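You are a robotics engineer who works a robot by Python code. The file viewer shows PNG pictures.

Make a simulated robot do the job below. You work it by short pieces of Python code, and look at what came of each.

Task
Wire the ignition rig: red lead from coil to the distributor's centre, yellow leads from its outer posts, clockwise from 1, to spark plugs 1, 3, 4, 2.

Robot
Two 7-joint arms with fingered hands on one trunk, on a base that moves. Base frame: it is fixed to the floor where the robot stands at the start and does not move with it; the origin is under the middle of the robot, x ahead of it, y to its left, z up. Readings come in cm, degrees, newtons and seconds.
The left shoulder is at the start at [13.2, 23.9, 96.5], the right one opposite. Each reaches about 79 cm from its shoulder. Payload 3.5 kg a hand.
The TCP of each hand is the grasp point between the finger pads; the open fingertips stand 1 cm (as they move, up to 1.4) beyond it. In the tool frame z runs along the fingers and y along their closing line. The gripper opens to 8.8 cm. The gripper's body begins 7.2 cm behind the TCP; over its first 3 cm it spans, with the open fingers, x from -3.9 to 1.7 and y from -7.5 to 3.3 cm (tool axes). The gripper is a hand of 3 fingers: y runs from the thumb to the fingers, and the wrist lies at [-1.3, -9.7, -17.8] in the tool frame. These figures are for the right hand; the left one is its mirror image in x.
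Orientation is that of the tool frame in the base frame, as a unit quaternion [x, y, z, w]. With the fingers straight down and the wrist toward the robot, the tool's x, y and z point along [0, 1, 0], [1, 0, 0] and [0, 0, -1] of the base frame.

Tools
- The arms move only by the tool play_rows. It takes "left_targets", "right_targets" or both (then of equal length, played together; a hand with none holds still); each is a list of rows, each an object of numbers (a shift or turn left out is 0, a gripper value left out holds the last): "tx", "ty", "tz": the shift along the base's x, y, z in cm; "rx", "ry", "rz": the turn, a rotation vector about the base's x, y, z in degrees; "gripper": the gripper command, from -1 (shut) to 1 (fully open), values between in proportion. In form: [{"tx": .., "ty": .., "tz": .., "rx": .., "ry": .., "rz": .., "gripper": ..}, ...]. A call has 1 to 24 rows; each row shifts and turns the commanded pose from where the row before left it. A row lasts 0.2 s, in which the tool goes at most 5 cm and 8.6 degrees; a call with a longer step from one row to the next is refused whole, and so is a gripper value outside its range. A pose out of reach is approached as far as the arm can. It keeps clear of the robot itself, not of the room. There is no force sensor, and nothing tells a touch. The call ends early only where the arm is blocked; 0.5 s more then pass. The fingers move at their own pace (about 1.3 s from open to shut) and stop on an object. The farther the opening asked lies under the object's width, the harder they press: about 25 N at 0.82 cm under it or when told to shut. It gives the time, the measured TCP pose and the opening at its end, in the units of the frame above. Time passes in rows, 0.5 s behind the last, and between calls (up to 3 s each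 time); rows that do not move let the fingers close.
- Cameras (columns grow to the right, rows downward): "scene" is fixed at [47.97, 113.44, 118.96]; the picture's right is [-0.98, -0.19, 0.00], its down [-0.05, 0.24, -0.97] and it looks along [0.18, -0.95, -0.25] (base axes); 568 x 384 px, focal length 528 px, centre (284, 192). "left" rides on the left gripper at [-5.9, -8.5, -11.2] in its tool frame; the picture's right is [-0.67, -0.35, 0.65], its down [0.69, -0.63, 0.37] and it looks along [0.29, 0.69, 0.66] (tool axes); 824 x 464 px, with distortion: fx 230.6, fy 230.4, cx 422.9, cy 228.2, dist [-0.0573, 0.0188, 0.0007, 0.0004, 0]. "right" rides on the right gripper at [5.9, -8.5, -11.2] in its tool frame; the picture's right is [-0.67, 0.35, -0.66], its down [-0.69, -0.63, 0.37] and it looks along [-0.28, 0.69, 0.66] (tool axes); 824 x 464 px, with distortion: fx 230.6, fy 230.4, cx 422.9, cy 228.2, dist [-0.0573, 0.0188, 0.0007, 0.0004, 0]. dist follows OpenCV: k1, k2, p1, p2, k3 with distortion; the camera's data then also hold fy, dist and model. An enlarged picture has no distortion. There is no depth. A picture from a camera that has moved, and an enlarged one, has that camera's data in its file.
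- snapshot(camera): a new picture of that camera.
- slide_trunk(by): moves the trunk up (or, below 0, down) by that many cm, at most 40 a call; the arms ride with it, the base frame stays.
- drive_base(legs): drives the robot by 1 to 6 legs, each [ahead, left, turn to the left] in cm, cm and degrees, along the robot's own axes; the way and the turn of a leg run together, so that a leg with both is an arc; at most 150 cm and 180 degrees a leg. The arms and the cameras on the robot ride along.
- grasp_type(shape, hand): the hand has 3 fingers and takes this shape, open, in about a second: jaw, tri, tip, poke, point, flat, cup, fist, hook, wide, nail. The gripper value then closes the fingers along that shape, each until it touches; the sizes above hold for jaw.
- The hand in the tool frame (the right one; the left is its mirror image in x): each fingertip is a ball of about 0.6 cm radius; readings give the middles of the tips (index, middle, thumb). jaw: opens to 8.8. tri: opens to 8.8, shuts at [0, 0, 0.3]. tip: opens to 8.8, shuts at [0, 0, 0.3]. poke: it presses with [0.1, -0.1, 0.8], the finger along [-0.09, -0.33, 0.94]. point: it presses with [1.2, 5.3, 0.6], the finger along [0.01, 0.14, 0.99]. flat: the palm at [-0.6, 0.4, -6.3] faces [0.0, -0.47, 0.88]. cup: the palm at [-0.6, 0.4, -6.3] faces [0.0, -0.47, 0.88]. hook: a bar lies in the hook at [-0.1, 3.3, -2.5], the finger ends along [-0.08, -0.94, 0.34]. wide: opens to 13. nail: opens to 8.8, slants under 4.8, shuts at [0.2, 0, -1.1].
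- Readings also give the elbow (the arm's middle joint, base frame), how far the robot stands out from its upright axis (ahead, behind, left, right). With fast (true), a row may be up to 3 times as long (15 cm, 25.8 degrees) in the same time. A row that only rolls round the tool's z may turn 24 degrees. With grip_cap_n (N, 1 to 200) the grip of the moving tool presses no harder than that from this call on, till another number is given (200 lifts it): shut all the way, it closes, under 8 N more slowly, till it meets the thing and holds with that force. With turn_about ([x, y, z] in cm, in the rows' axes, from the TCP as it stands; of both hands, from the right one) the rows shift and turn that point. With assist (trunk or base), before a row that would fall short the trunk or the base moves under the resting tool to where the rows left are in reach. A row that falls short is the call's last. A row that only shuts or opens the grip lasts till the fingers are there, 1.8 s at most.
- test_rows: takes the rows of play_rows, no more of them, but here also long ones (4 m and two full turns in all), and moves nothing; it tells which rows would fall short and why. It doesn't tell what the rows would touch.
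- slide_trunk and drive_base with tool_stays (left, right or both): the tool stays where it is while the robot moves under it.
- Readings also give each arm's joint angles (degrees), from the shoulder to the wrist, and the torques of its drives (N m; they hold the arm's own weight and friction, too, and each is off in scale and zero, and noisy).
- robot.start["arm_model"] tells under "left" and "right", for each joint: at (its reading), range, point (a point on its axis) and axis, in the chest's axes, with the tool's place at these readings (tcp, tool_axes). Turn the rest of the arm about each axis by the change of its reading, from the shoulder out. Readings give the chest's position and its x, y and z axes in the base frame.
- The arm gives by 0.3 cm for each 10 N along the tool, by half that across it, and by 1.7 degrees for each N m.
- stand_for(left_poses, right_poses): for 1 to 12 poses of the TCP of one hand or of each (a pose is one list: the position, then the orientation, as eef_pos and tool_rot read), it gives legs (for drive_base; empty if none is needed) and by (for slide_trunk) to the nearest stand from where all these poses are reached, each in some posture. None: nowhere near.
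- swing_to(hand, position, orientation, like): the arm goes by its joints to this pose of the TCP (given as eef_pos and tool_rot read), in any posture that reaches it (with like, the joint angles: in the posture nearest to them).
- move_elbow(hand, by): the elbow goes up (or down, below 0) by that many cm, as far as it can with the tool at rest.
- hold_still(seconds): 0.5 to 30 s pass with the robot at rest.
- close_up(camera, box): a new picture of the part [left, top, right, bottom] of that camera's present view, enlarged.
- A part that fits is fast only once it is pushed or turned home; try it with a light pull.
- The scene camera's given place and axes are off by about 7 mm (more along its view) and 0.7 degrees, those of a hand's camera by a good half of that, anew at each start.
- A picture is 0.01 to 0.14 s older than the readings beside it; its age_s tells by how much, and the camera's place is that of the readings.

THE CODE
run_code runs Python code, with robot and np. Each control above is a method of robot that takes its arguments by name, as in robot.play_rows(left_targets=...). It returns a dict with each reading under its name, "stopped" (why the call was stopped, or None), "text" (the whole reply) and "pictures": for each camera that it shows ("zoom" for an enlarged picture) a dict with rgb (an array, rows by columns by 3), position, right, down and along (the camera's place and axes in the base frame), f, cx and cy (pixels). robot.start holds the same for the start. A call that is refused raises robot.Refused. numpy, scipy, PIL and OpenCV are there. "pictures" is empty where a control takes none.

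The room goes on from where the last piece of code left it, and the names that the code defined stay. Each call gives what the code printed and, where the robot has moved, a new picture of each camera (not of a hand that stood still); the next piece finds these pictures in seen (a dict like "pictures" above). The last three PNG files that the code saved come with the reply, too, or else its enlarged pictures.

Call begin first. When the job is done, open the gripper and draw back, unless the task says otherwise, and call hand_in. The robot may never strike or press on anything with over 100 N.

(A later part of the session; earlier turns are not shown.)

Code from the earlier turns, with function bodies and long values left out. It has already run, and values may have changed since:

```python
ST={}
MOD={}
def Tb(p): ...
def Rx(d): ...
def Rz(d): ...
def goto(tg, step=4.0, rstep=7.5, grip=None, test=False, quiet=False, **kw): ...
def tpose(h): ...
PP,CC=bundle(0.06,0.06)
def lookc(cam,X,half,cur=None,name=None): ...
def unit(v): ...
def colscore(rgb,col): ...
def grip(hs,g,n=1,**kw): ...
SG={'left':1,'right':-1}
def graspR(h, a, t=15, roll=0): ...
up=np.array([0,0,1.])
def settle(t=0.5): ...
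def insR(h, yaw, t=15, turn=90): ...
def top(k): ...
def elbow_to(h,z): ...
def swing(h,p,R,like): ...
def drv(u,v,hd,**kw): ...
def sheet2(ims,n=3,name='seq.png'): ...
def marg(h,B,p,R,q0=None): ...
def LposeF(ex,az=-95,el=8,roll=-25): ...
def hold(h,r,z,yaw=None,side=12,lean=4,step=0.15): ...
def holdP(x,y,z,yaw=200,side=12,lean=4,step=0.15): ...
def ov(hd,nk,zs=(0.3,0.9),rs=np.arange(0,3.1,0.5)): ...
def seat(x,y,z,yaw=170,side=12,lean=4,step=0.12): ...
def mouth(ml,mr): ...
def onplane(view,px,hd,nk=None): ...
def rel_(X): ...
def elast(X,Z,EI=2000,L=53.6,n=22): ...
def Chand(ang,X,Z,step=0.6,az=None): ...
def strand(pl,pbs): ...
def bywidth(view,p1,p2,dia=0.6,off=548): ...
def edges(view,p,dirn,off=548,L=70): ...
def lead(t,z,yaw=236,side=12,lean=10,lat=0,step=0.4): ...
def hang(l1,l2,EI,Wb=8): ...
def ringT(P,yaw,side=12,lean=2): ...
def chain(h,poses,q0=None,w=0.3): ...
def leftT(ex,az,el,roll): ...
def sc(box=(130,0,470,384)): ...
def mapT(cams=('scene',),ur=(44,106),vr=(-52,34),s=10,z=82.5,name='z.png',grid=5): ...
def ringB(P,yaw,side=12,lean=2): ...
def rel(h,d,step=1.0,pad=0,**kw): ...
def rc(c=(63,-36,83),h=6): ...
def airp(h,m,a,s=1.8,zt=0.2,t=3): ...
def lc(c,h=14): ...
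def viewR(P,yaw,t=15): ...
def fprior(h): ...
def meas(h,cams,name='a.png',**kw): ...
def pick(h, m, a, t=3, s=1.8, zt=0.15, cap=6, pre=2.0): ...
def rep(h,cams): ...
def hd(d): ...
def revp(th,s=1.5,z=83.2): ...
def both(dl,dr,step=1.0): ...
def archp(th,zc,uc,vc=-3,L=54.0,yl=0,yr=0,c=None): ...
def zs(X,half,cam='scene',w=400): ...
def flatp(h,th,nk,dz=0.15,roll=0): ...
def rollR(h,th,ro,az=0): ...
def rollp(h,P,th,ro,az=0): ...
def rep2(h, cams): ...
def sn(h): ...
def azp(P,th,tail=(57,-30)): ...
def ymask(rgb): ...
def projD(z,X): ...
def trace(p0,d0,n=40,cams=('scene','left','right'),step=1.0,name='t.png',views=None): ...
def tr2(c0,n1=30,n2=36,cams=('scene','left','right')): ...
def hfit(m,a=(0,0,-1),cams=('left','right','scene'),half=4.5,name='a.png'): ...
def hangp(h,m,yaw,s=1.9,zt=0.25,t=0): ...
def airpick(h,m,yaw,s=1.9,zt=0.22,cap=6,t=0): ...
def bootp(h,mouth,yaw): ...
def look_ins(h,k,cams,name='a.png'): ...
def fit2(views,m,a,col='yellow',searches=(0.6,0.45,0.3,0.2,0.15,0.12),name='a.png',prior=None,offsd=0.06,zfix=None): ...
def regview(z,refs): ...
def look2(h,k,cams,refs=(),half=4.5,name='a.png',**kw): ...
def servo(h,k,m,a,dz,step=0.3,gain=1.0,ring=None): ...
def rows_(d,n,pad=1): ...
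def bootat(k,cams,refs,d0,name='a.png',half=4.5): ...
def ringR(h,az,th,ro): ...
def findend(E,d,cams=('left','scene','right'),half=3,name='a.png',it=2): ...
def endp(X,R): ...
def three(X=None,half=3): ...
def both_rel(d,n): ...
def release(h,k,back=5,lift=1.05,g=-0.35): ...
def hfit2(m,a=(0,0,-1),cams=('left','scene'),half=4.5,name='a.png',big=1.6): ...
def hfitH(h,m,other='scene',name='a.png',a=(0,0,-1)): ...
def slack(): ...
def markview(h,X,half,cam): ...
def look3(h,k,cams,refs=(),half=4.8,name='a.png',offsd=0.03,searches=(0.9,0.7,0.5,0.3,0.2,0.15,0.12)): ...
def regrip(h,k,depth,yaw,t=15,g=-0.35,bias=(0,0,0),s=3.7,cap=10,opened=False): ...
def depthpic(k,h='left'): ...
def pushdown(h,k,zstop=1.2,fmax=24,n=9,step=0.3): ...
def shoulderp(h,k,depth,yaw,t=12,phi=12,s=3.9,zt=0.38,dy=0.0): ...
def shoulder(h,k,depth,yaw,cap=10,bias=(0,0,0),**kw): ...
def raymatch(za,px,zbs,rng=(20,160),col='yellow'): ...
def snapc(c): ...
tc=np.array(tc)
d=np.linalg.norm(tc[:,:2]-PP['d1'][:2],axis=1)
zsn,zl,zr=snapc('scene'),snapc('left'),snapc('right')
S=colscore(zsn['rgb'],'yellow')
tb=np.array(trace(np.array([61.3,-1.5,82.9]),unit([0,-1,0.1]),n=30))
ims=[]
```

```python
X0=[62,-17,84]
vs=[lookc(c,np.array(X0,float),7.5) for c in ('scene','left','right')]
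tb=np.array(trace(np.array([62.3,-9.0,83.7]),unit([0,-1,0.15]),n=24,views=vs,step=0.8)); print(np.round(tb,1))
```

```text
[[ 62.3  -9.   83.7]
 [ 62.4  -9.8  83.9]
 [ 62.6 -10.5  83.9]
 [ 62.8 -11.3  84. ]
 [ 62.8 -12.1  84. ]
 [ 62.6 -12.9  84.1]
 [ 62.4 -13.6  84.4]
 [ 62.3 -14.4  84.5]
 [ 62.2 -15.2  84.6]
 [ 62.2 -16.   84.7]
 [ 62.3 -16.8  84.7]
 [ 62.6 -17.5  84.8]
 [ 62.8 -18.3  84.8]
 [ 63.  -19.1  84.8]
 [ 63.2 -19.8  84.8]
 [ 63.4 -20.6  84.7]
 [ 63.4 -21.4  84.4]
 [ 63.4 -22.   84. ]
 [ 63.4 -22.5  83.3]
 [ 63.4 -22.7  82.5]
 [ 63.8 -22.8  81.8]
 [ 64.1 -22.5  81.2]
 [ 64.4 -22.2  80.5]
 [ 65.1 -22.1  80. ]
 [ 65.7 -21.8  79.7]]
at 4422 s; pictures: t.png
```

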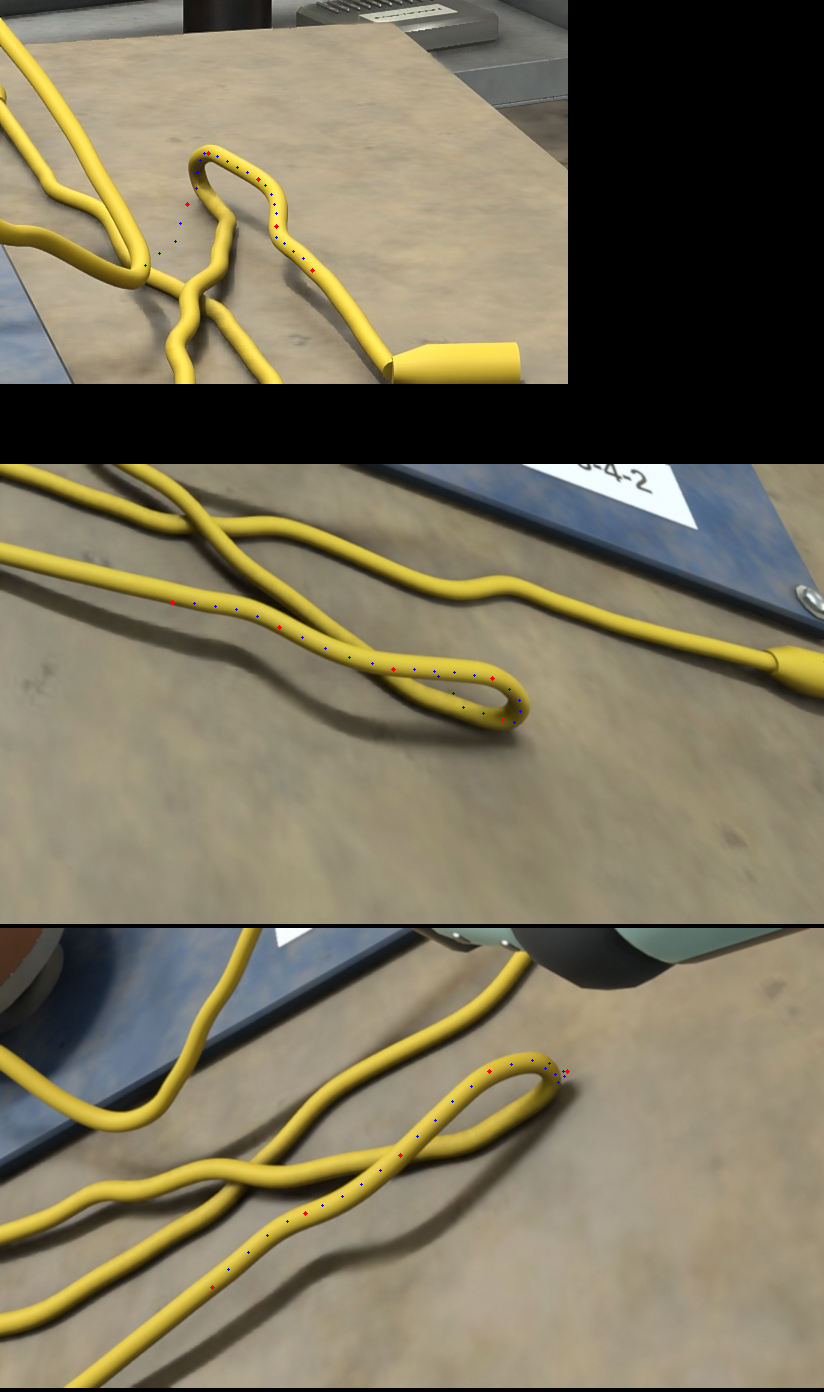

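```python
print(MOD['left']['rng'].tolist(), ST['chest position'])
aB=unit([-0.28,1,0])
Pg=np.array([63.05,-19.2,84.8])
R0=graspR('left',aB,5)
from scipy.spatial.transform import Rotation as Rot, Slerp
def interp(A,Bp,n):
    sl=Slerp([0,1],Rot.from_matrix([A[1],Bp[1]])); return [((1-s)*np.array(A[0],float)+s*np.array(Bp[0],float),sl(s).as_matrix()) for s in np.linspace(0,1,n+1)[1:]]
A0=(Pg,R0); A1=(np.array([61,-10,104.]),insR('left',20,5,45)); A2=(np.array([60,-3,122.]),insR('left',40,5))
for q0 in ([70,50,-60,90,120,-90,90],[30,35,10,105,100,-65,55],[10,40,-40,128,100,70,-50],ST['left_joint angles']):
    print('seed',np.round(q0)); chain('left',[A0]+interp(A0,A1,2)+interp(A1,A2,2),q0)
```

```text
[[-66.0, 170.0], [-23.0, 147.0], [-147.0, 147.0], [2.0, 144.0], [-164.0, 164.0], [-164.0, 164.0], [-172.0, 172.0]] [16.81, -19.09, 117.16]
seed [ 70  50 -60  90 120 -90  90]
[ 63. -19.  85.] [59, 18, -52, 81, 52, -113, 109] 0.0 m 41
[ 62. -15.  94.] [50, 31, -35, 107, 59, -110, 111] 0.0 m 37
[ 61. -10. 104.] [44, 43, -19, 119, 68, -96, 112] 0.0 m 25
[ 60.  -6. 113.] [37, 27, 5, 127, 63, -100, 113] 0.0 m 17
[ 60.  -3. 122.] [43, 10, 20, 132, 54, -101, 114] 0.0 m 12
seed [ 30  35  10 105 100 -65  55]
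[ 63. -19.  85.] [47, 3, -29, 81, 28, -114, 89] 0.0 m 26
[ 62. -15.  94.] [44, 20, -23, 106, 52, -116, 101] 0.0 m 38
[ 61. -10. 104.] [43, 43, -19, 119, 68, -96, 112] 0.0 m 25
[ 60.  -6. 113.] [37, 27, 5, 127, 63, -100, 113] 0.0 m 17
[ 60.  -3. 122.] [43, 10, 20, 132, 54, -101, 114] 0.0 m 12
seed [ 10  40 -40 128 100  70 -50]
[ 63. -19.  85.] [53, 12, -42, 81, 147, 115, -155] 0.0 m 17
[ 62. -15.  94.] [45, 22, -25, 106, 157, 115, -153] 0.0 m 7
[ 61. -10. 104.] [39, 15, 1, 119, 163, 118, -162] 0.3 m 1
[ 60.  -6. 113.] [41, 5, 17, 128, 163, 115, -157] 0.5 m 1
[ 60.  -3. 122.] [48, -1, 26, 132, 163, 107, -143] 0.8 m 1
seed [-36. 137.  14. 131. 145.  45.  25.]
[ 63. -19.  85.] [-65, 146, 82, 117, 163, 113, -97] 46.6 m 1
[ 62. -15.  94.] [-44, 146, 29, 116, 163, 44, -22] 22.4 m 1
[ 61. -10. 104.] [-37, 146, 24, 116, 163, 24, 22] 10.8 m 1
[ 60.  -6. 113.] [-29, 146, 24, 122, 161, 35, 32] 2.7 m 1
[ 60.  -3. 122.] [-16, 146, 16, 128, 153, 50, 47] 0.1 m 1
at 4422 s; pictures: none, as the robot has not moved
```

```python
goto({'right':(np.array([56.,-40,100]),insR('right',20,20))},step=3)
p,R=tpose('left'); goto({'left':(np.array([50,4,112.]),R)},step=3,quiet=True)
swing('left',np.array([54,-10,106.]),R0,[50,30,-40,105,60,-110,110])
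grip('left',-0.4,2)
goto({'left':(Pg+[0,0,5],R0)},step=2); settle()
ims=[]; 
for c in ('left','scene','right'): markview('left',Pg,6,c)
sheet2(ims,3)
```

```text
right at [ 55.66 -39.88 100.01] err [-0.34  0.12  0.01] rot err 0.27 q [ 18.  59. -23. 128.  34. -38. 123.] elb [ 20. -73. 101.] w 1.69
ik [  75.   47.  -46.  121.  121. -159.  153.] 0.0 [ 39.89  13.62 113.86]
Traceback (most recent call last):
  File "code718", line 3, in <module>
    swing('left',np.array([54,-10,106.]),R0,[50,30,-40,105,60,-110,110])
    ~~~~~^^^^^^^^^^^^^^^^^^^^^^^^^^^^^^^^^^^^^^^^^^^^^^^^^^^^^^^^^^^^^^^
  File "code58", line 4, in swing
    r=upd(robot.swing_to(hand=h,position=W(p).tolist(),orientation=quat(RT@R),like=q.tolist())); print(r['stopped'],ST[h+'_joint angles'],tpose(h)[0],Tb(ST[h+'_elbow']))
          ~~~~~~~~~~~~~~^^^^^^^^^^^^^^^^^^^^^^^^^^^^^^^^^^^^^^^^^^^^^^^^^^^^^^^^^^^^^^^^^^^^^^
Refused: it found no way there; nothing moved
at 4426 s; pictures: scene, right, left
```

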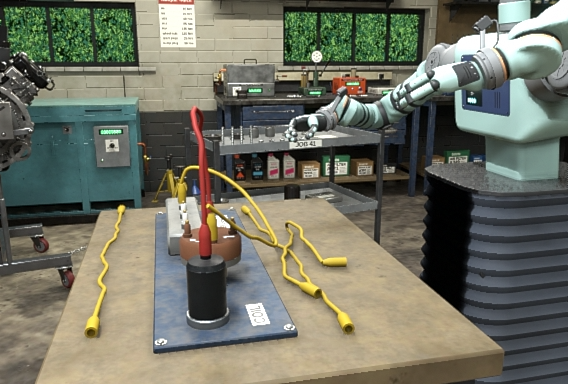

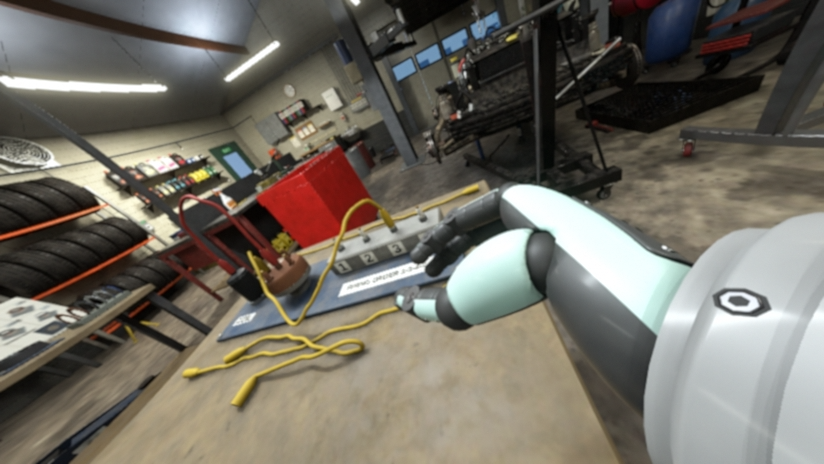

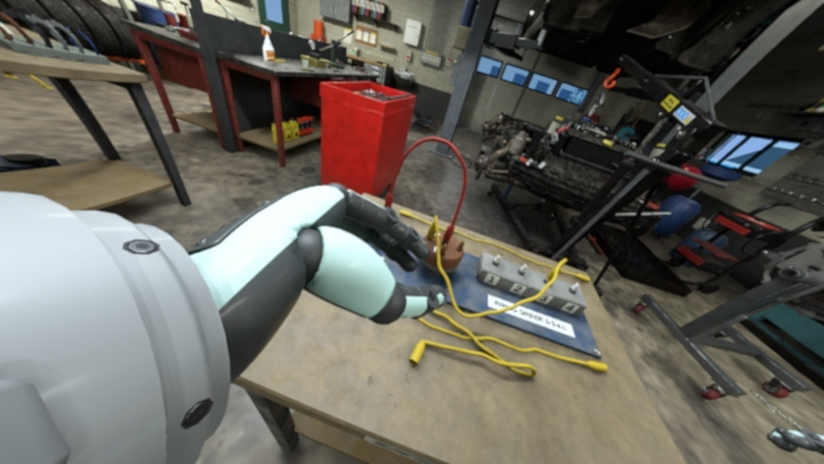

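```python
print(np.round(ST['left_joint angles']),Tb(ST['left_elbow']))
goto({'left':(np.array([62,4,112.]),insR('left',25,5))},step=3)
elbow_to('left',100)
for P,R,like in [([60,-4,110],insR('left',20,5,45),[44,43,-19,119,68,-96,112]),([60,0,112],insR('left',10,5,70),[30,35,10,105,100,-65,55])]:
    try:
        swing('left',np.array(P,float),R,like); break
    except robot.Refused as e: print(e)
```

```text
[ 17. 138. -28. 144. 152.  28.  30.] [ 12.94  20.84 138.48]
left at [ 62.1    3.93 111.95] err [ 0.1  -0.07 -0.05] rot err 0.13 q [ 29.  87. -29. 113. 146.   6.  23.] elb [ 20.  29. 116.] w 2.06
elbow None [ 20.4   28.66 115.63] [29.2, 86.8, -29.3, 112.9, 146.4, 6.3, 23.0]
ik [ 44.  53.  -9. 120.  83. -99. 110.] 0.0 [ 30.84  20.87 105.43]
None [51.4, 70.8, -24.9, 120.7, 83.0, -79.1, 113.4] [ 59.86  -3.99 110.03] [ 29.17  24.93 113.01]
at 4430 s; pictures: scene, left
```

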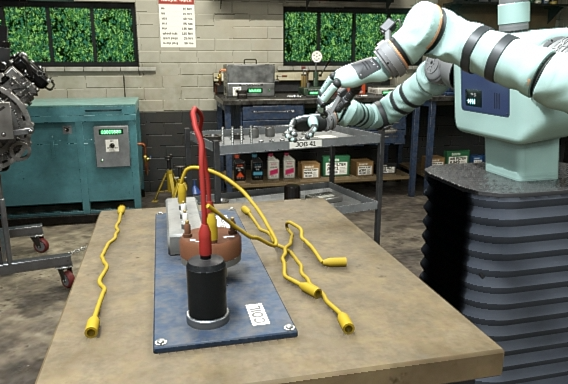

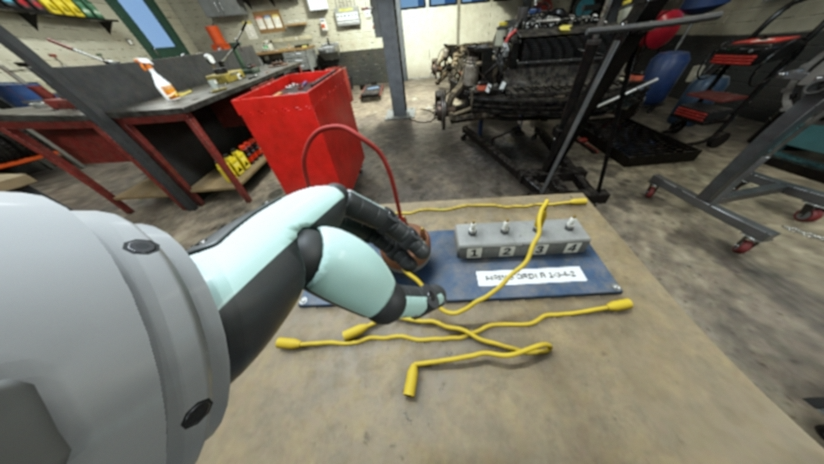

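```python
grip('left',-0.45,2)
goto({'left':(np.array([61,-13,98.]),insR('left',17,5,22))},step=3,quiet=True)
goto({'left':(Pg+[0,0,3],R0)},step=2); settle()
ims=[]; 
for c in ('left','scene','right'): markview('left',Pg,5,c)
sheet2(ims,3)
vs=[lookc(c,Pg,5) for c in ('scene','left','right')]
tb=np.array(trace(np.array([62.2,-15.2,84.6]),unit([0,-1,0.1]),n=9,views=vs,step=0.8,name=None)); print(np.round(tb,2))
```

```text
left at [ 63.06 -19.04  87.75] err [ 0.01  0.16 -0.05] rot err 0.41 q [  70.   26.  -65.   86.   67. -112.  120.] elb [ 41.   4. 107.] w 2.42
[[ 62.2  -15.2   84.6 ]
 [ 62.15 -15.99  84.73]
 [ 62.18 -16.78  84.63]
 [ 62.66 -17.42  84.69]
 [ 62.86 -18.19  84.73]
 [ 62.96 -18.98  84.81]
 [ 63.17 -19.75  84.82]
 [ 63.35 -20.53  84.71]
 [ 63.48 -21.26  84.41]
 [ 63.48 -21.97  84.05]]
at 4435 s; pictures: scene, left, seq.png
```

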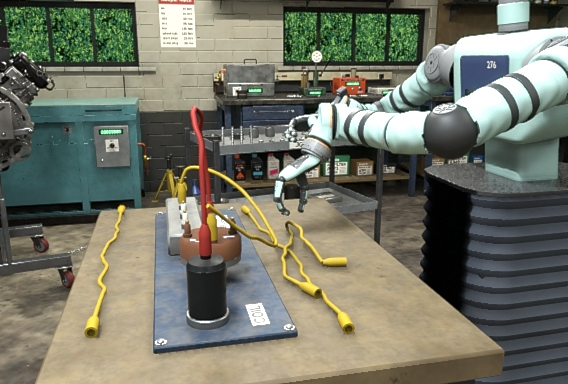

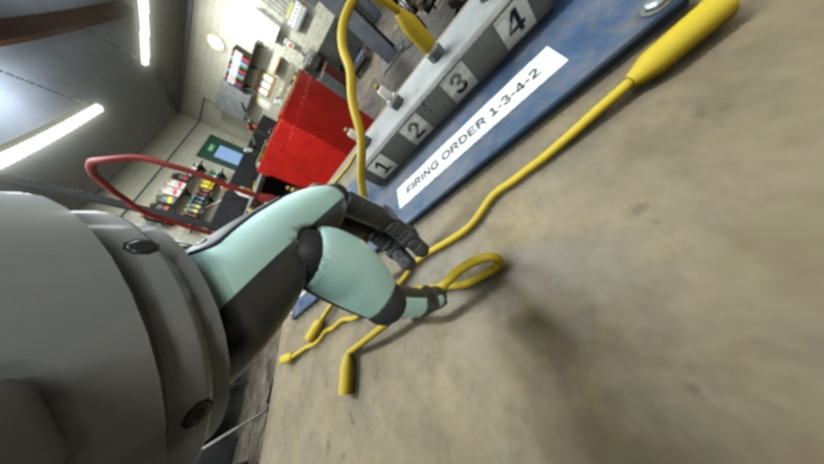

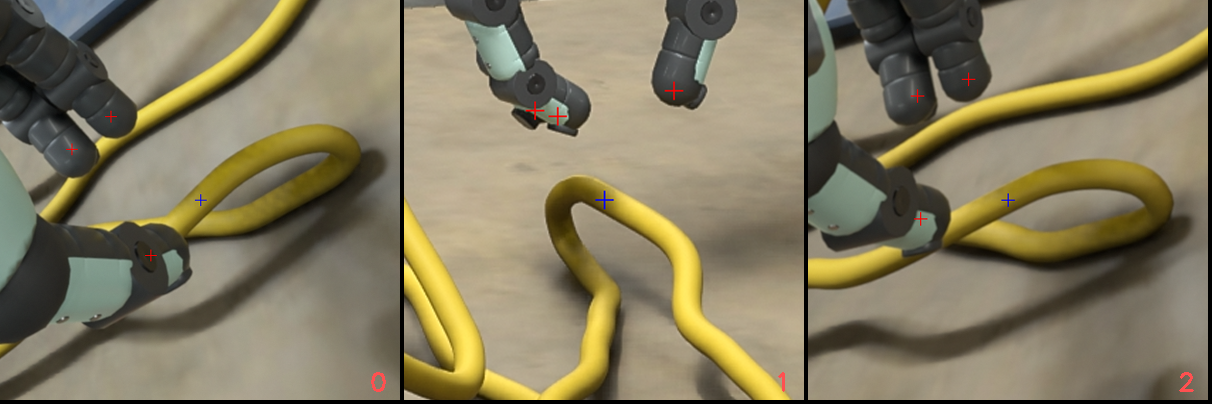

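```python
Pg=np.array([63.05,-19.3,84.8])
goto({'left':(Pg+[0,0,0.12],R0)},step=0.6); settle()
grip('left',-0.6,1,grip_cap_n=6); grip('left',-1,3)
print(ST['left_gripper_width'],ST['left_fingertips'])
ims=[]; three(Pg,3)
p,R=tpose('left'); goto({'left':(p+[-0.3,1.0,5],Rx(12)@R)},step=0.8,quiet=True); settle()
print(ST['left_gripper_width'],ST['left_fingertips'])
three(tpose('left')[0],4); sheet2(ims,3)
```

```text
left at [ 63.05 -19.3   85.03] err [ 0.   -0.    0.11] rot err 0.25 q [  69.   24.  -67.   83.   63. -108.  119.] elb [ 41.   3. 105.] w 2.42
0.0 [[-0.51, 0.23, 0.43], [0.9, 0.36, 0.37], [0.01, -1.35, 0.35]]
0.0 [[-0.55, 0.49, 0.44], [0.77, 0.42, 0.41], [-0.02, -1.13, 0.41]]
at 4442 s; pictures: scene, left, seq.png
```

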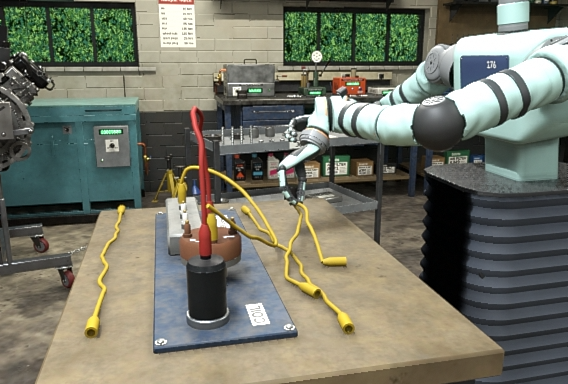

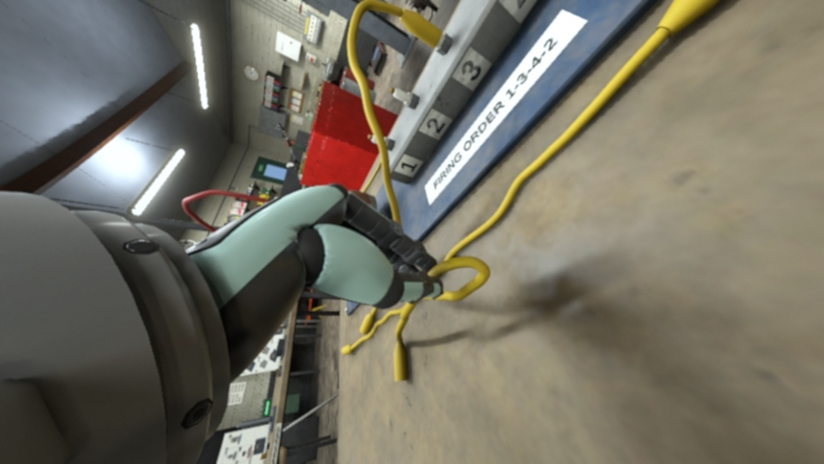

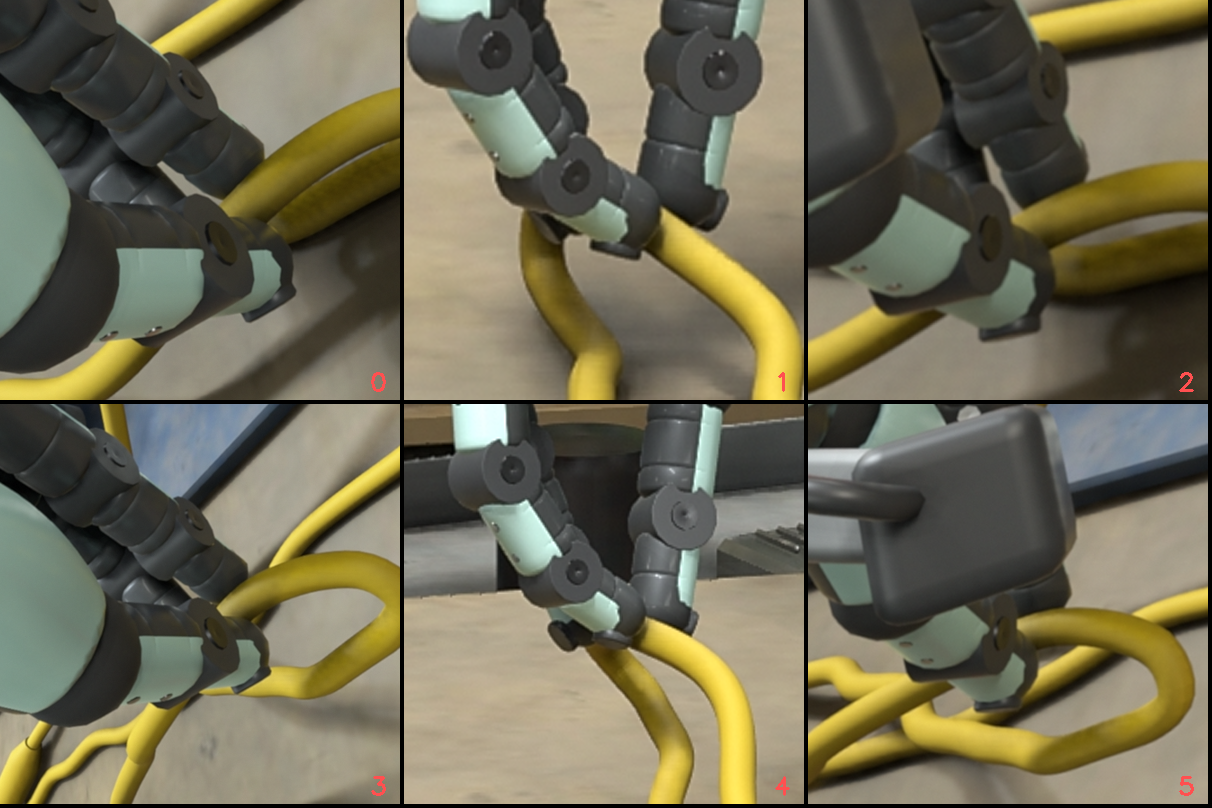

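```python
print(SG)
ims=[]
for P,R in [([62,-15,94.],insR('left',17,5,28)),([61,-9,102.],insR('left',22,5,58)),([60,-3,110.],insR('left',30,5,80))]:
    goto({'left':(np.array(P),R)},step=1.0,rstep=4); print(ST['left_fingertips']); sn('left'); zs([62,-3,96],18,'scene')
sheet2(ims,3)
```

```text
{'left': 1, 'right': -1}
left at [ 61.86 -15.1   93.99] err [-0.14 -0.1  -0.01] rot err 0.52 q [ 58.  45. -50. 109.  61. -91. 119.] elb [ 37.  15. 106.] w 0.0
[[-0.55, 0.49, 0.44], [0.77, 0.42, 0.41], [-0.02, -1.13, 0.41]]
left at [ 61.2   -8.85 102.08] err [0.2  0.15 0.08] rot err 0.51 q [ 40.  60. -31. 121.  53. -62. 122.] elb [ 29.  23. 106.] w 0.0
[[-0.55, 0.49, 0.44], [0.77, 0.42, 0.41], [-0.02, -1.13, 0.41]]
left at [ 59.99  -2.77 109.96] err [-0.01  0.23 -0.04] rot err 0.20 q [ 24.  63. -10. 127.  46. -47. 130.] elb [ 22.  25. 104.] w 0.0
[[-0.55, 0.49, 0.44], [0.77, 0.42, 0.41], [-0.02, -1.13, 0.41]]
at 4451 s; pictures: scene, left, seq.png
```

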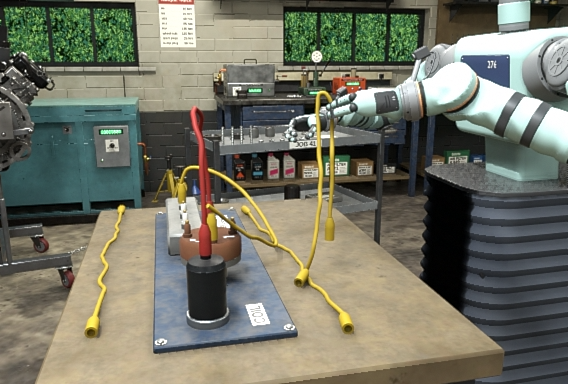

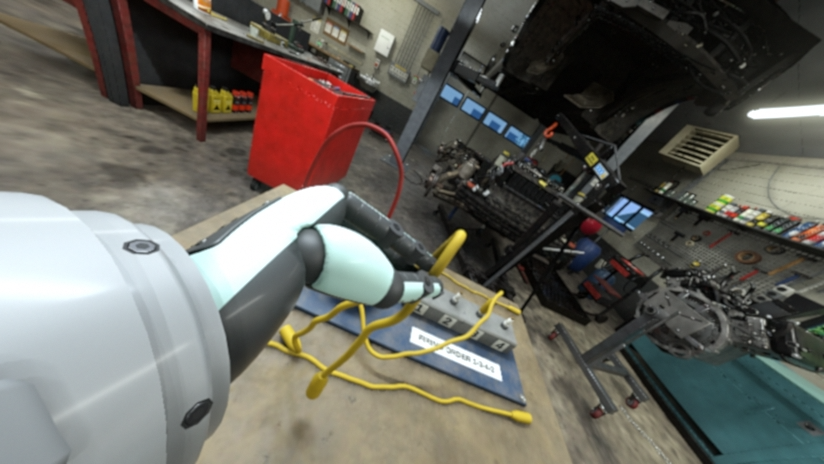

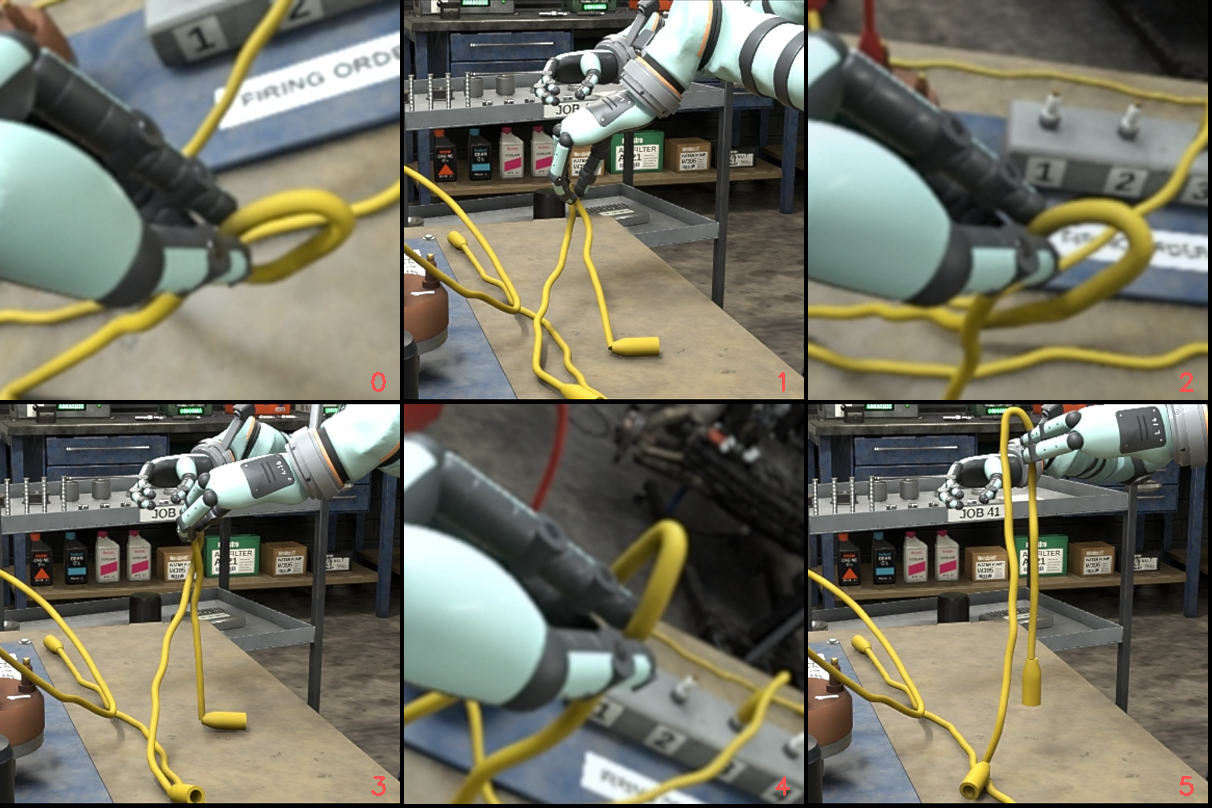

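```python
ims=[]
for P,R in [([62,1,116.],insR('left',35,5,86)),([63,0,124.],insR('left',40,3))]:
    goto({'left':(np.array(P),R)},step=0.8,rstep=4); print(ST['left_fingertips']); sn('left'); zs([63,0,98],18,'scene')
robot.hold_still(seconds=3)
zs([63,0,96],8,'scene');zs([63,0,96],8,'right')
sheet2(ims,3)
```

```text
left at [ 62.     0.92 115.95] err [ 0.   -0.08 -0.05] rot err 0.53 q [ 27.  66.  -5. 124.  49. -48. 135.] elb [ 23.  26. 106.] w 0.0
[[-0.55, 0.49, 0.44], [0.77, 0.42, 0.41], [-0.02, -1.13, 0.41]]
left at [ 62.98  -0.08 123.94] err [-0.02 -0.08 -0.06] rot err 0.56 q [ 39.  62.  -4. 124.  49. -62. 146.] elb [ 27.  24. 108.] w 0.0
[[-0.55, 0.49, 0.44], [0.77, 0.42, 0.41], [-0.02, -1.13, 0.41]]
at 4462 s; pictures: scene, left, seq.png
```

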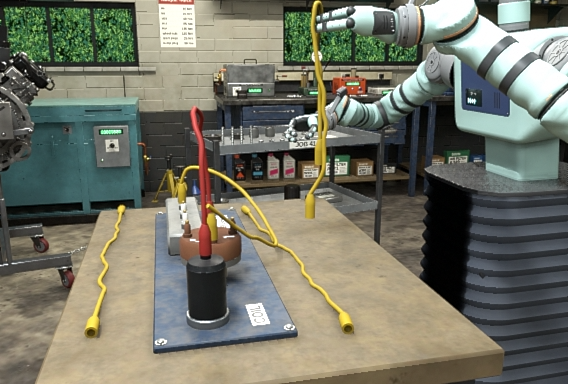

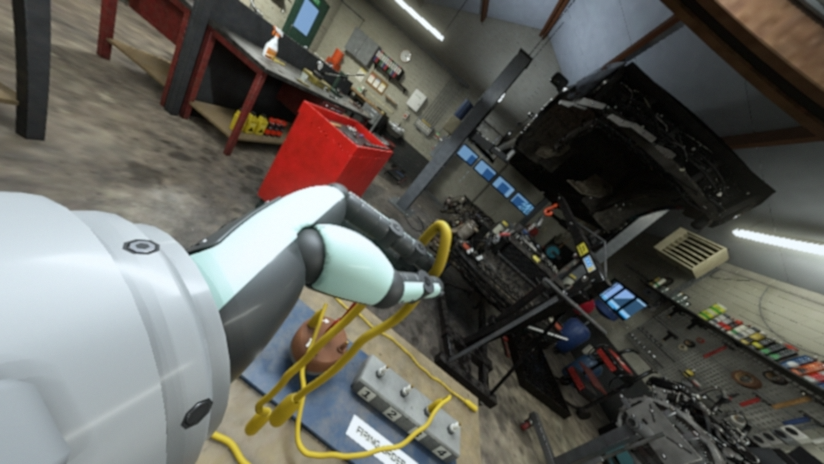

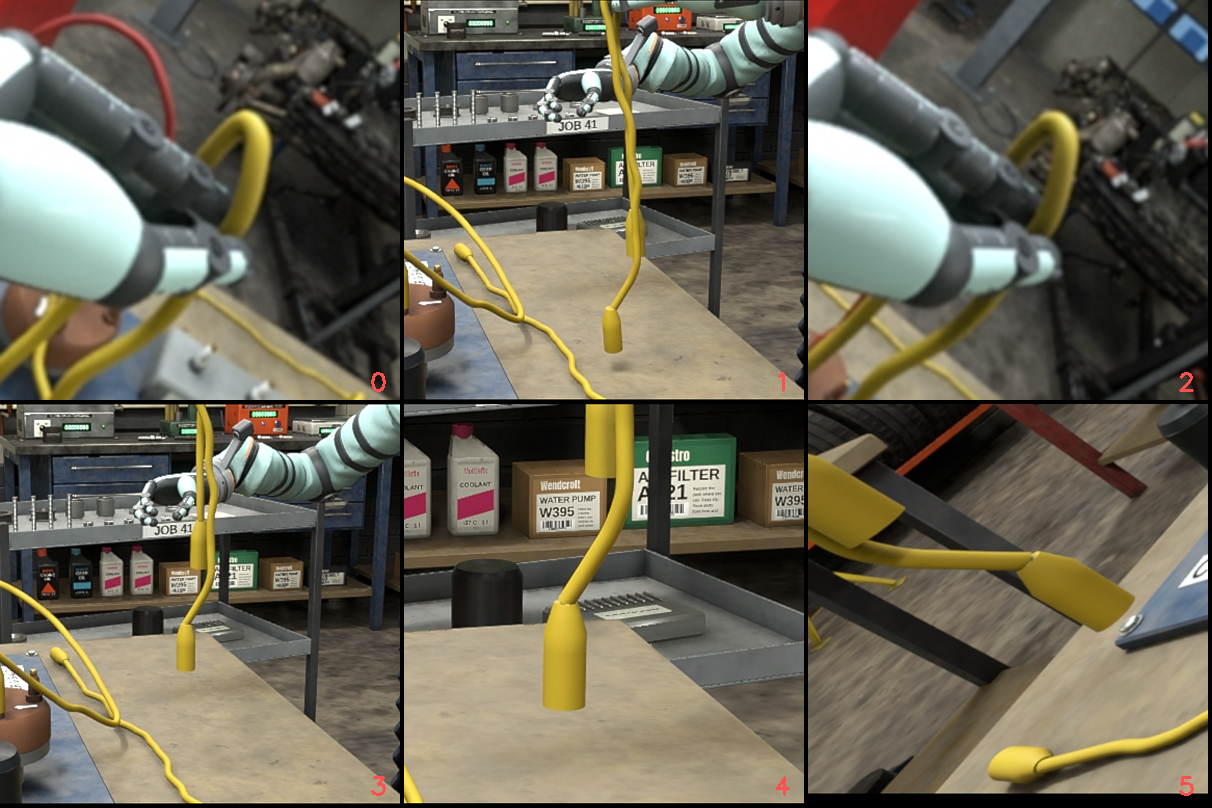

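```python
mL,aL=hfit2([63.6,0.5,92.3],cams=('right','scene'),half=4,name='a.png')
print(tpose('left')[0]-mL)
qL=ST['left_joint angles']; qR=[38,-7,-21,100,7,-65,112]
for B_ in [(15,-10,0),(19,-10,0),(19,-18,0),(19,-24,0),(19,-2,0)]:
    print(B_)
    for yaw in (60,70): print('  p1',yaw,marg('right',B_,*hangp('right',top('p1'),yaw,t=8),qR))
    print('  d1',marg('right',B_,*hangp('right',top('d1'),50,t=8),qR))
    print('  L',marg('left',B_,np.array([84,-13,123.]),insR('left',40,3),qL),marg('left',B_,np.array([80,-6,116.]),insR('left',40,3),qL))
```

```text
fit n [75, 79] med 0.013 off [[-0.01, -0.04], [0.02, 0.02]]
mouth [64.87  0.87 92.19] axis [ 0. -0. -1.]
[-1.89 -0.95 31.75]
(15, -10, 0)
  p1 60 ([44, -19, 9, 60, -76, -28, 158], np.float64(0.0), 4)
  p1 70 ([48, -19, 4, 52, -80, -46, 171], np.float64(2.2), 1)
  d1 ([39, -22, -14, 65, -63, -40, 158], np.float64(0.9), 1)
  L ([67, -8, 1, 83, 3, -61, 116], np.float64(0.0), 15) ([48, -4, -1, 101, 11, -61, 110], np.float64(0.0), 19)
(19, -10, 0)
  p1 60 ([33, -21, 2, 73, -67, -30, 148], np.float64(0.0), 2)
  p1 70 ([37, -20, -4, 66, -73, -48, 169], np.float64(0.0), 3)
  d1 ([30, -22, -22, 75, -59, -44, 155], np.float64(0.6), 1)
  L ([62, -9, -3, 94, 5, -69, 119], np.float64(0.0), 14) ([43, -5, -5, 110, 11, -68, 112], np.float64(0.0), 18)
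(19, -18, 0)
  p1 60 ([42, -22, -7, 58, -74, -44, 171], np.float64(0.2), 1)
  p1 70 ([48, -22, -4, 48, -78, -59, 171], np.float64(6.5), 1)
  d1 ([44, -22, -26, 54, -63, -55, 171], np.float64(6.0), 1)
  L ([58, -4, 4, 101, 17, -73, 111], np.float64(0.0), 19) ([41, 1, 5, 115, 26, -70, 105], np.float64(0.0), 24)
(19, -24, 0)
  p1 60 ([53, -22, -7, 40, -78, -52, 171], np.float64(7.3), 1)
  p1 70 ([66, -22, -2, 23, -75, -69, 171], np.float64(13.7), 1)
  d1 ([58, -22, -21, 35, -65, -60, 171], np.float64(16.4), 1)
  L ([56, 1, 10, 104, 27, -76, 106], np.float64(0.0), 24) ([40, 6, 12, 115, 38, -72, 100], np.float64(0.0), 29)
(19, -2, 0)
  p1 60 ([30, -18, 10, 82, -42, -23, 118], np.float64(0.0), 5)
  p1 70 ([31, -20, 7, 78, -68, -34, 150], np.float64(0.0), 3)
  d1 ([21, -20, -15, 89, -45, -36, 132], np.float64(0.0), 3)
  L ([68, -15, -7, 81, -8, -65, 128], np.float64(0.0), 8) ([47, -11, -12, 102, -2, -65, 121], np.float64(0.0), 12)
at 4462 s; pictures: a.png
```

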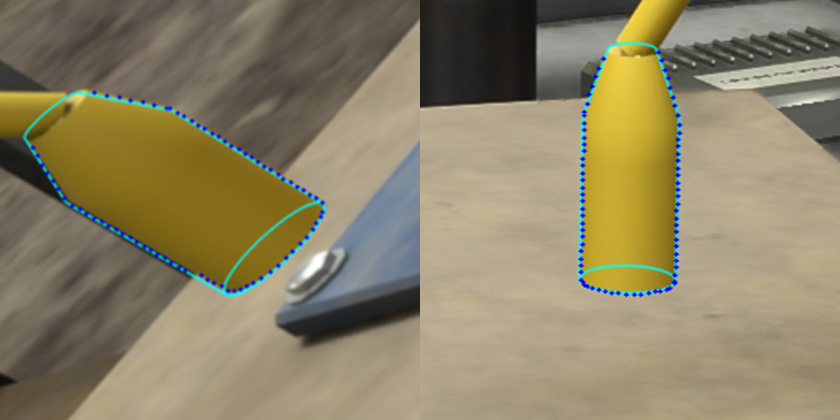

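```python
print({k_:ST[k_] for k_ in ST if 'stand' in k_ or 'out' in k_})
for B_,yl in [((17,8,-15),25),((17,14,-22),20),((17,20,-28),15),((17,6,0),30),((17,12,-10),25)]:
    print(B_)
    for yaw in (60,68): print('  p1',yaw,marg('right',B_,*hangp('right',top('p1'),yaw,t=8),qR))
    print('  d1',marg('right',B_,*hangp('right',top('d1'),50,t=8),qR))
    print('  L',marg('left',B_,np.array([84,-13,123.]),insR('left',yl,3),qL),marg('left',B_,np.array([80,-6,116.]),insR('left',yl,3),qL))
```

```text
{'stands out': [57.5, 25.7, 56.4, 56.3], "left joints allow a turn about the tool's z of": [350.0, -30.0], "right joints allow a turn about the tool's z of": [60.0, -340.0], 'right hand out of reach, approached as far as the arm can': 'row 5 (row 5: the arm is stretched; short by 0.7 cm and 0.0 degrees)', 'left hand out of reach, approached as far as the arm can': 'row 1'}
(17, 8, -15)
  p1 60 ([45, -15, 13, 60, -21, -12, 96], np.float64(0.0), 8)
  p1 68 ([51, -22, 37, 60, -51, -5, 100], np.float64(7.4), 1)
  d1 ([31, -16, -15, 80, -24, -27, 115], np.float64(0.0), 7)
  L ([68, -8, 2, 79, 3, -59, 115], np.float64(0.0), 15) ([48, -5, -3, 101, 9, -62, 111], np.float64(0.0), 18)
(17, 14, -22)
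  p1 60 ([53, -10, 10, 45, -1, -6, 79], np.float64(0.0), 13)
  p1 68 ([58, -22, 38, 45, -23, 0, 73], np.float64(0.5), 1)
  d1 ([35, -12, -16, 75, -9, -24, 105], np.float64(0.0), 11)
  L ([69, -7, 6, 76, 3, -56, 111], np.float64(0.0), 16) ([49, -5, 0, 99, 9, -61, 110], np.float64(0.0), 18)
(17, 20, -28)
  p1 60 ([73, -3, -6, 7, 2, 16, 89], np.float64(0.4), 5)
  p1 68 ([75, -11, 62, 11, -45, 17, 70], np.float64(0.0), 9)
  d1 ([41, -8, -18, 69, 6, -21, 95], np.float64(0.0), 15)
  L ([72, -5, 11, 71, 3, -52, 107], np.float64(0.0), 18) ([51, -4, 3, 95, 10, -58, 107], np.float64(0.0), 19)
(17, 6, 0)
  p1 60 ([32, -9, 16, 81, -16, -22, 99], np.float64(0.0), 14)
  p1 68 ([35, -18, 24, 80, -43, -19, 114], np.float64(0.0), 5)
  d1 ([21, -13, -7, 95, -24, -33, 114], np.float64(0.0), 10)
  L ([79, -16, -5, 60, -6, -49, 125], np.float64(0.0), 7) ([56, -12, -13, 86, 1, -54, 119], np.float64(0.0), 11)
(17, 12, -10)
  p1 60 ([40, -6, 12, 68, -5, -17, 90], np.float64(0.0), 17)
  p1 68 ([42, -16, 24, 68, -32, -14, 101], np.float64(0.0), 7)
  d1 ([27, -10, -10, 89, -11, -30, 106], np.float64(0.0), 13)
  L ([78, -13, 1, 62, -6, -49, 121], np.float64(0.0), 10) ([55, -10, -9, 88, 1, -55, 117], np.float64(0.0), 13)
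at 4462 s; pictures: none, as the robot has not moved
```

```python
goto({'left':(np.array([63,-8,127.]),insR('left',22,3))},step=1.5,rstep=3)
p,R=tpose('right'); goto({'right':(p+[-2,-3,2],R)},step=2,quiet=True)
drv(7,8,-8,tool_stays='left')
print(tpose('left')[0],tpose('right')[0],np.round(ST['left_joint angles']),ST['left_fingertips'])
```

```text
left at [ 63.03  -8.16 127.16] err [ 0.03 -0.16  0.16] rot err 0.49 q [ 53.  62. -14. 117.  65. -52. 132.] elb [ 32.  23. 111.] w 0.0
base [ 6.8  8.  -8.2] None
[ 63.01  -8.48 127.18] [ 50.86 -17.69 102.11] [ 76.  21. -36. 105.  31. -84. 161.] [[-0.55, 0.49, 0.44], [0.77, 0.42, 0.41], [-0.02, -1.13, 0.41]]
at 4472 s; pictures: scene, right, left
```

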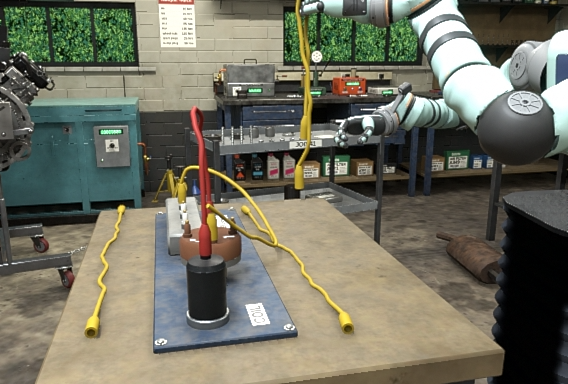

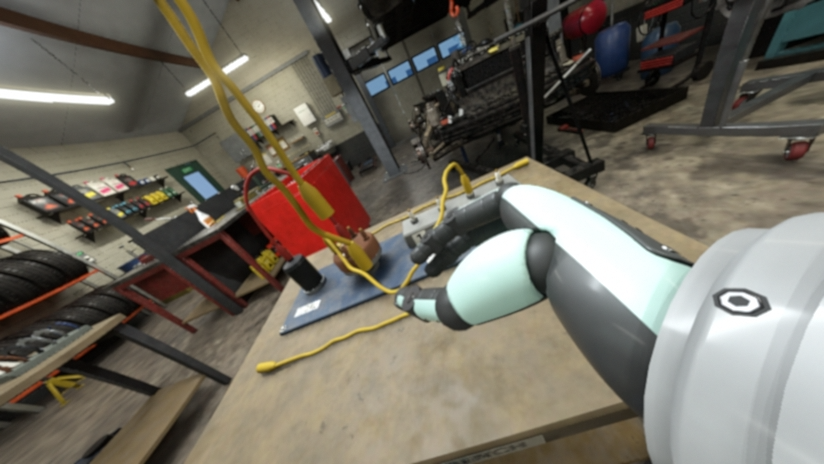

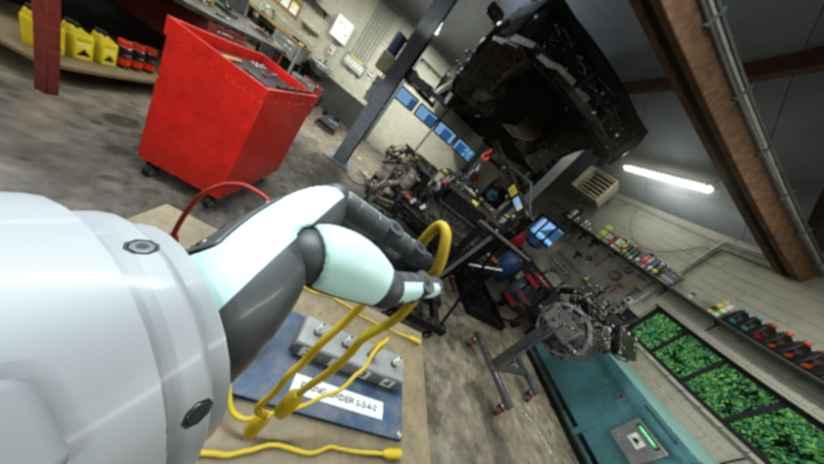

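```python
drv(16.5,7,-8)
print(tpose('left')[0],tpose('right')[0])
grip('right',-0.3,2)
off=Rz(18)@np.array([-1.89,-0.95,31.75]); off=Rz(-18)@np.array([-1.89,-0.95,31.75]) if False else off
goto({'left':(top('p1')+[0,0,2.2]+off,insR('left',22,3))},step=0.8,rstep=3)
p,R=hangp('right',top('p1')+[0,0,2.2],52,t=8)
goto({'right':(p-7*R[:,2]+[0,0,2],R)},step=1.5); robot.hold_still(seconds=2)
ims=[]; three(top('p1')+[0,0,4],6); sheet2(ims,3)
```

```text
base [16.4  7.  -8.2] None
[ 72.26  -9.31 127.23] [ 60.2  -18.48 102.26]
left at [ 84.   -14.72 124.87] err [ 0.02 -0.03  0.12] rot err 0.31 q [ 83.  11. -33.  67.  19. -52. 146.] elb [ 55.  21. 112.] w 0.0
right at [ 79.71 -17.73  97.92] err [-0.11 -0.1   0.01] rot err 0.42 q [ 31.  22. -16.  93.   3. -36. 127.] elb [ 33. -28.  92.] w 3.09
at 4488 s; pictures: scene, right, left, seq.png
```

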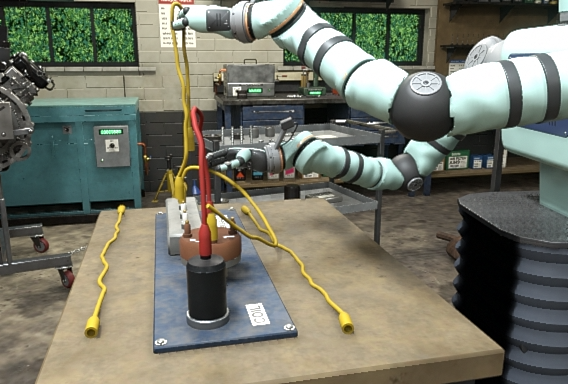

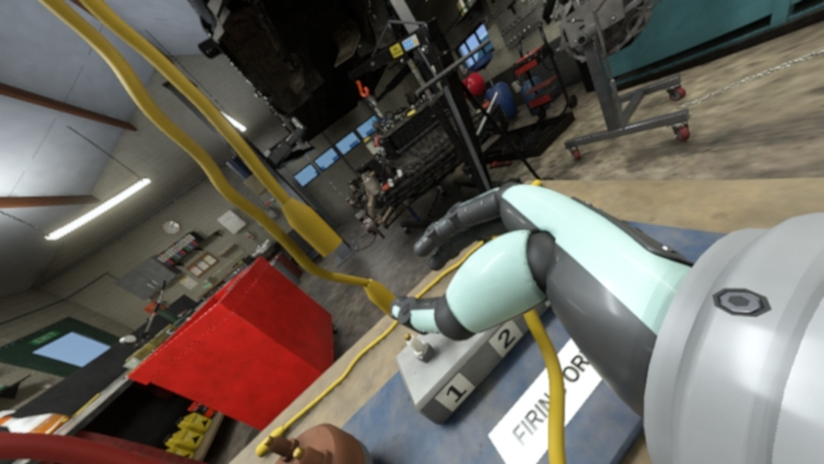

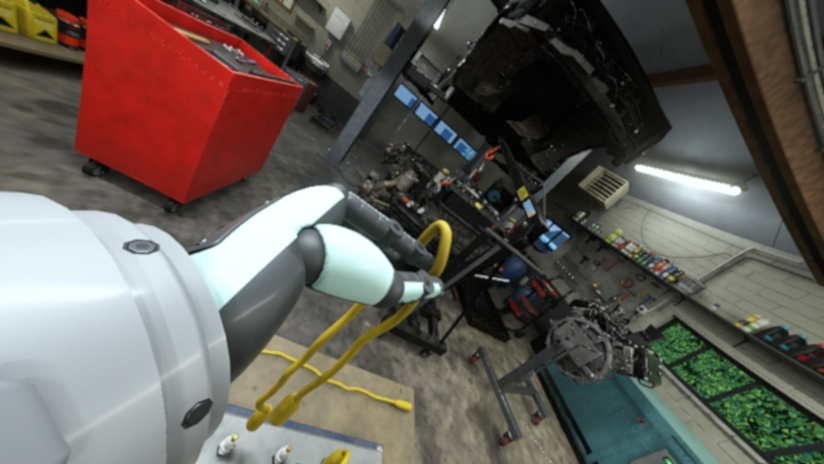

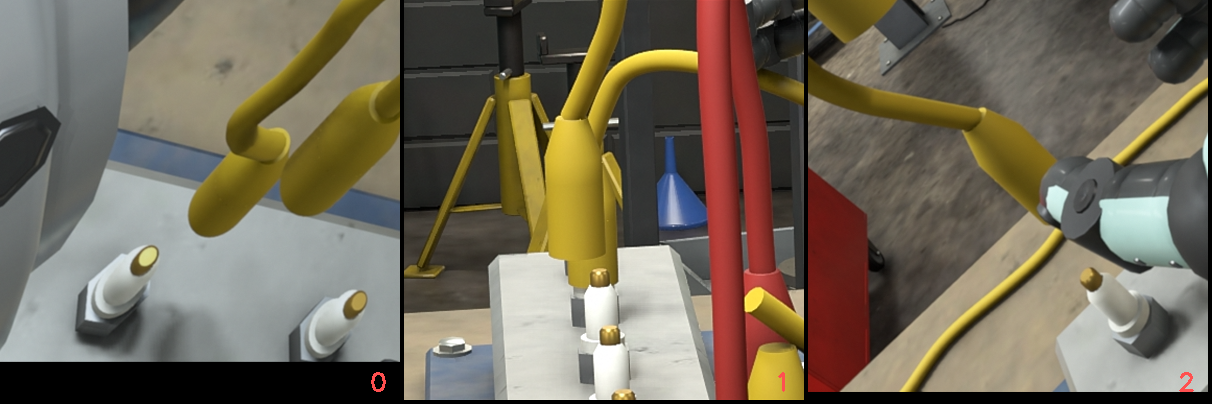

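```python
rel('right',[0,0,-1.5],step=0.7,pad=2)
m0=np.array([86.3,-13.6,93.1])
vs=[regview(lookc(c,m0+0*up,4.5),('p1','p2')) for c in ('right','left','scene')]
m,a=fit2(vs[:2],m0,-up,searches=(1.0,0.8,0.6,0.4,0.25,0.15,0.12),offsd=[0.02,0.1]); print(m,a)
```

```text
right [('p1', [-0.05, 0.06, -0.04]), ('p2', [0.03, 0.04, 0.03])]
    left [('p1', [-0.1, 0.07, -0.04]), ('p2', [-0.1, 0.07, -0.05])]
    scene [('p1', [-0.0, 0.0, -0.0])]
   fit n [73, 79] med 0.010 off [[-0.0, 0.0], [0.03, 0.01]]
[ 86.13 -13.95  92.91] [-0. -0. -1.]
at 4490 s; pictures: scene, right, a.png
```

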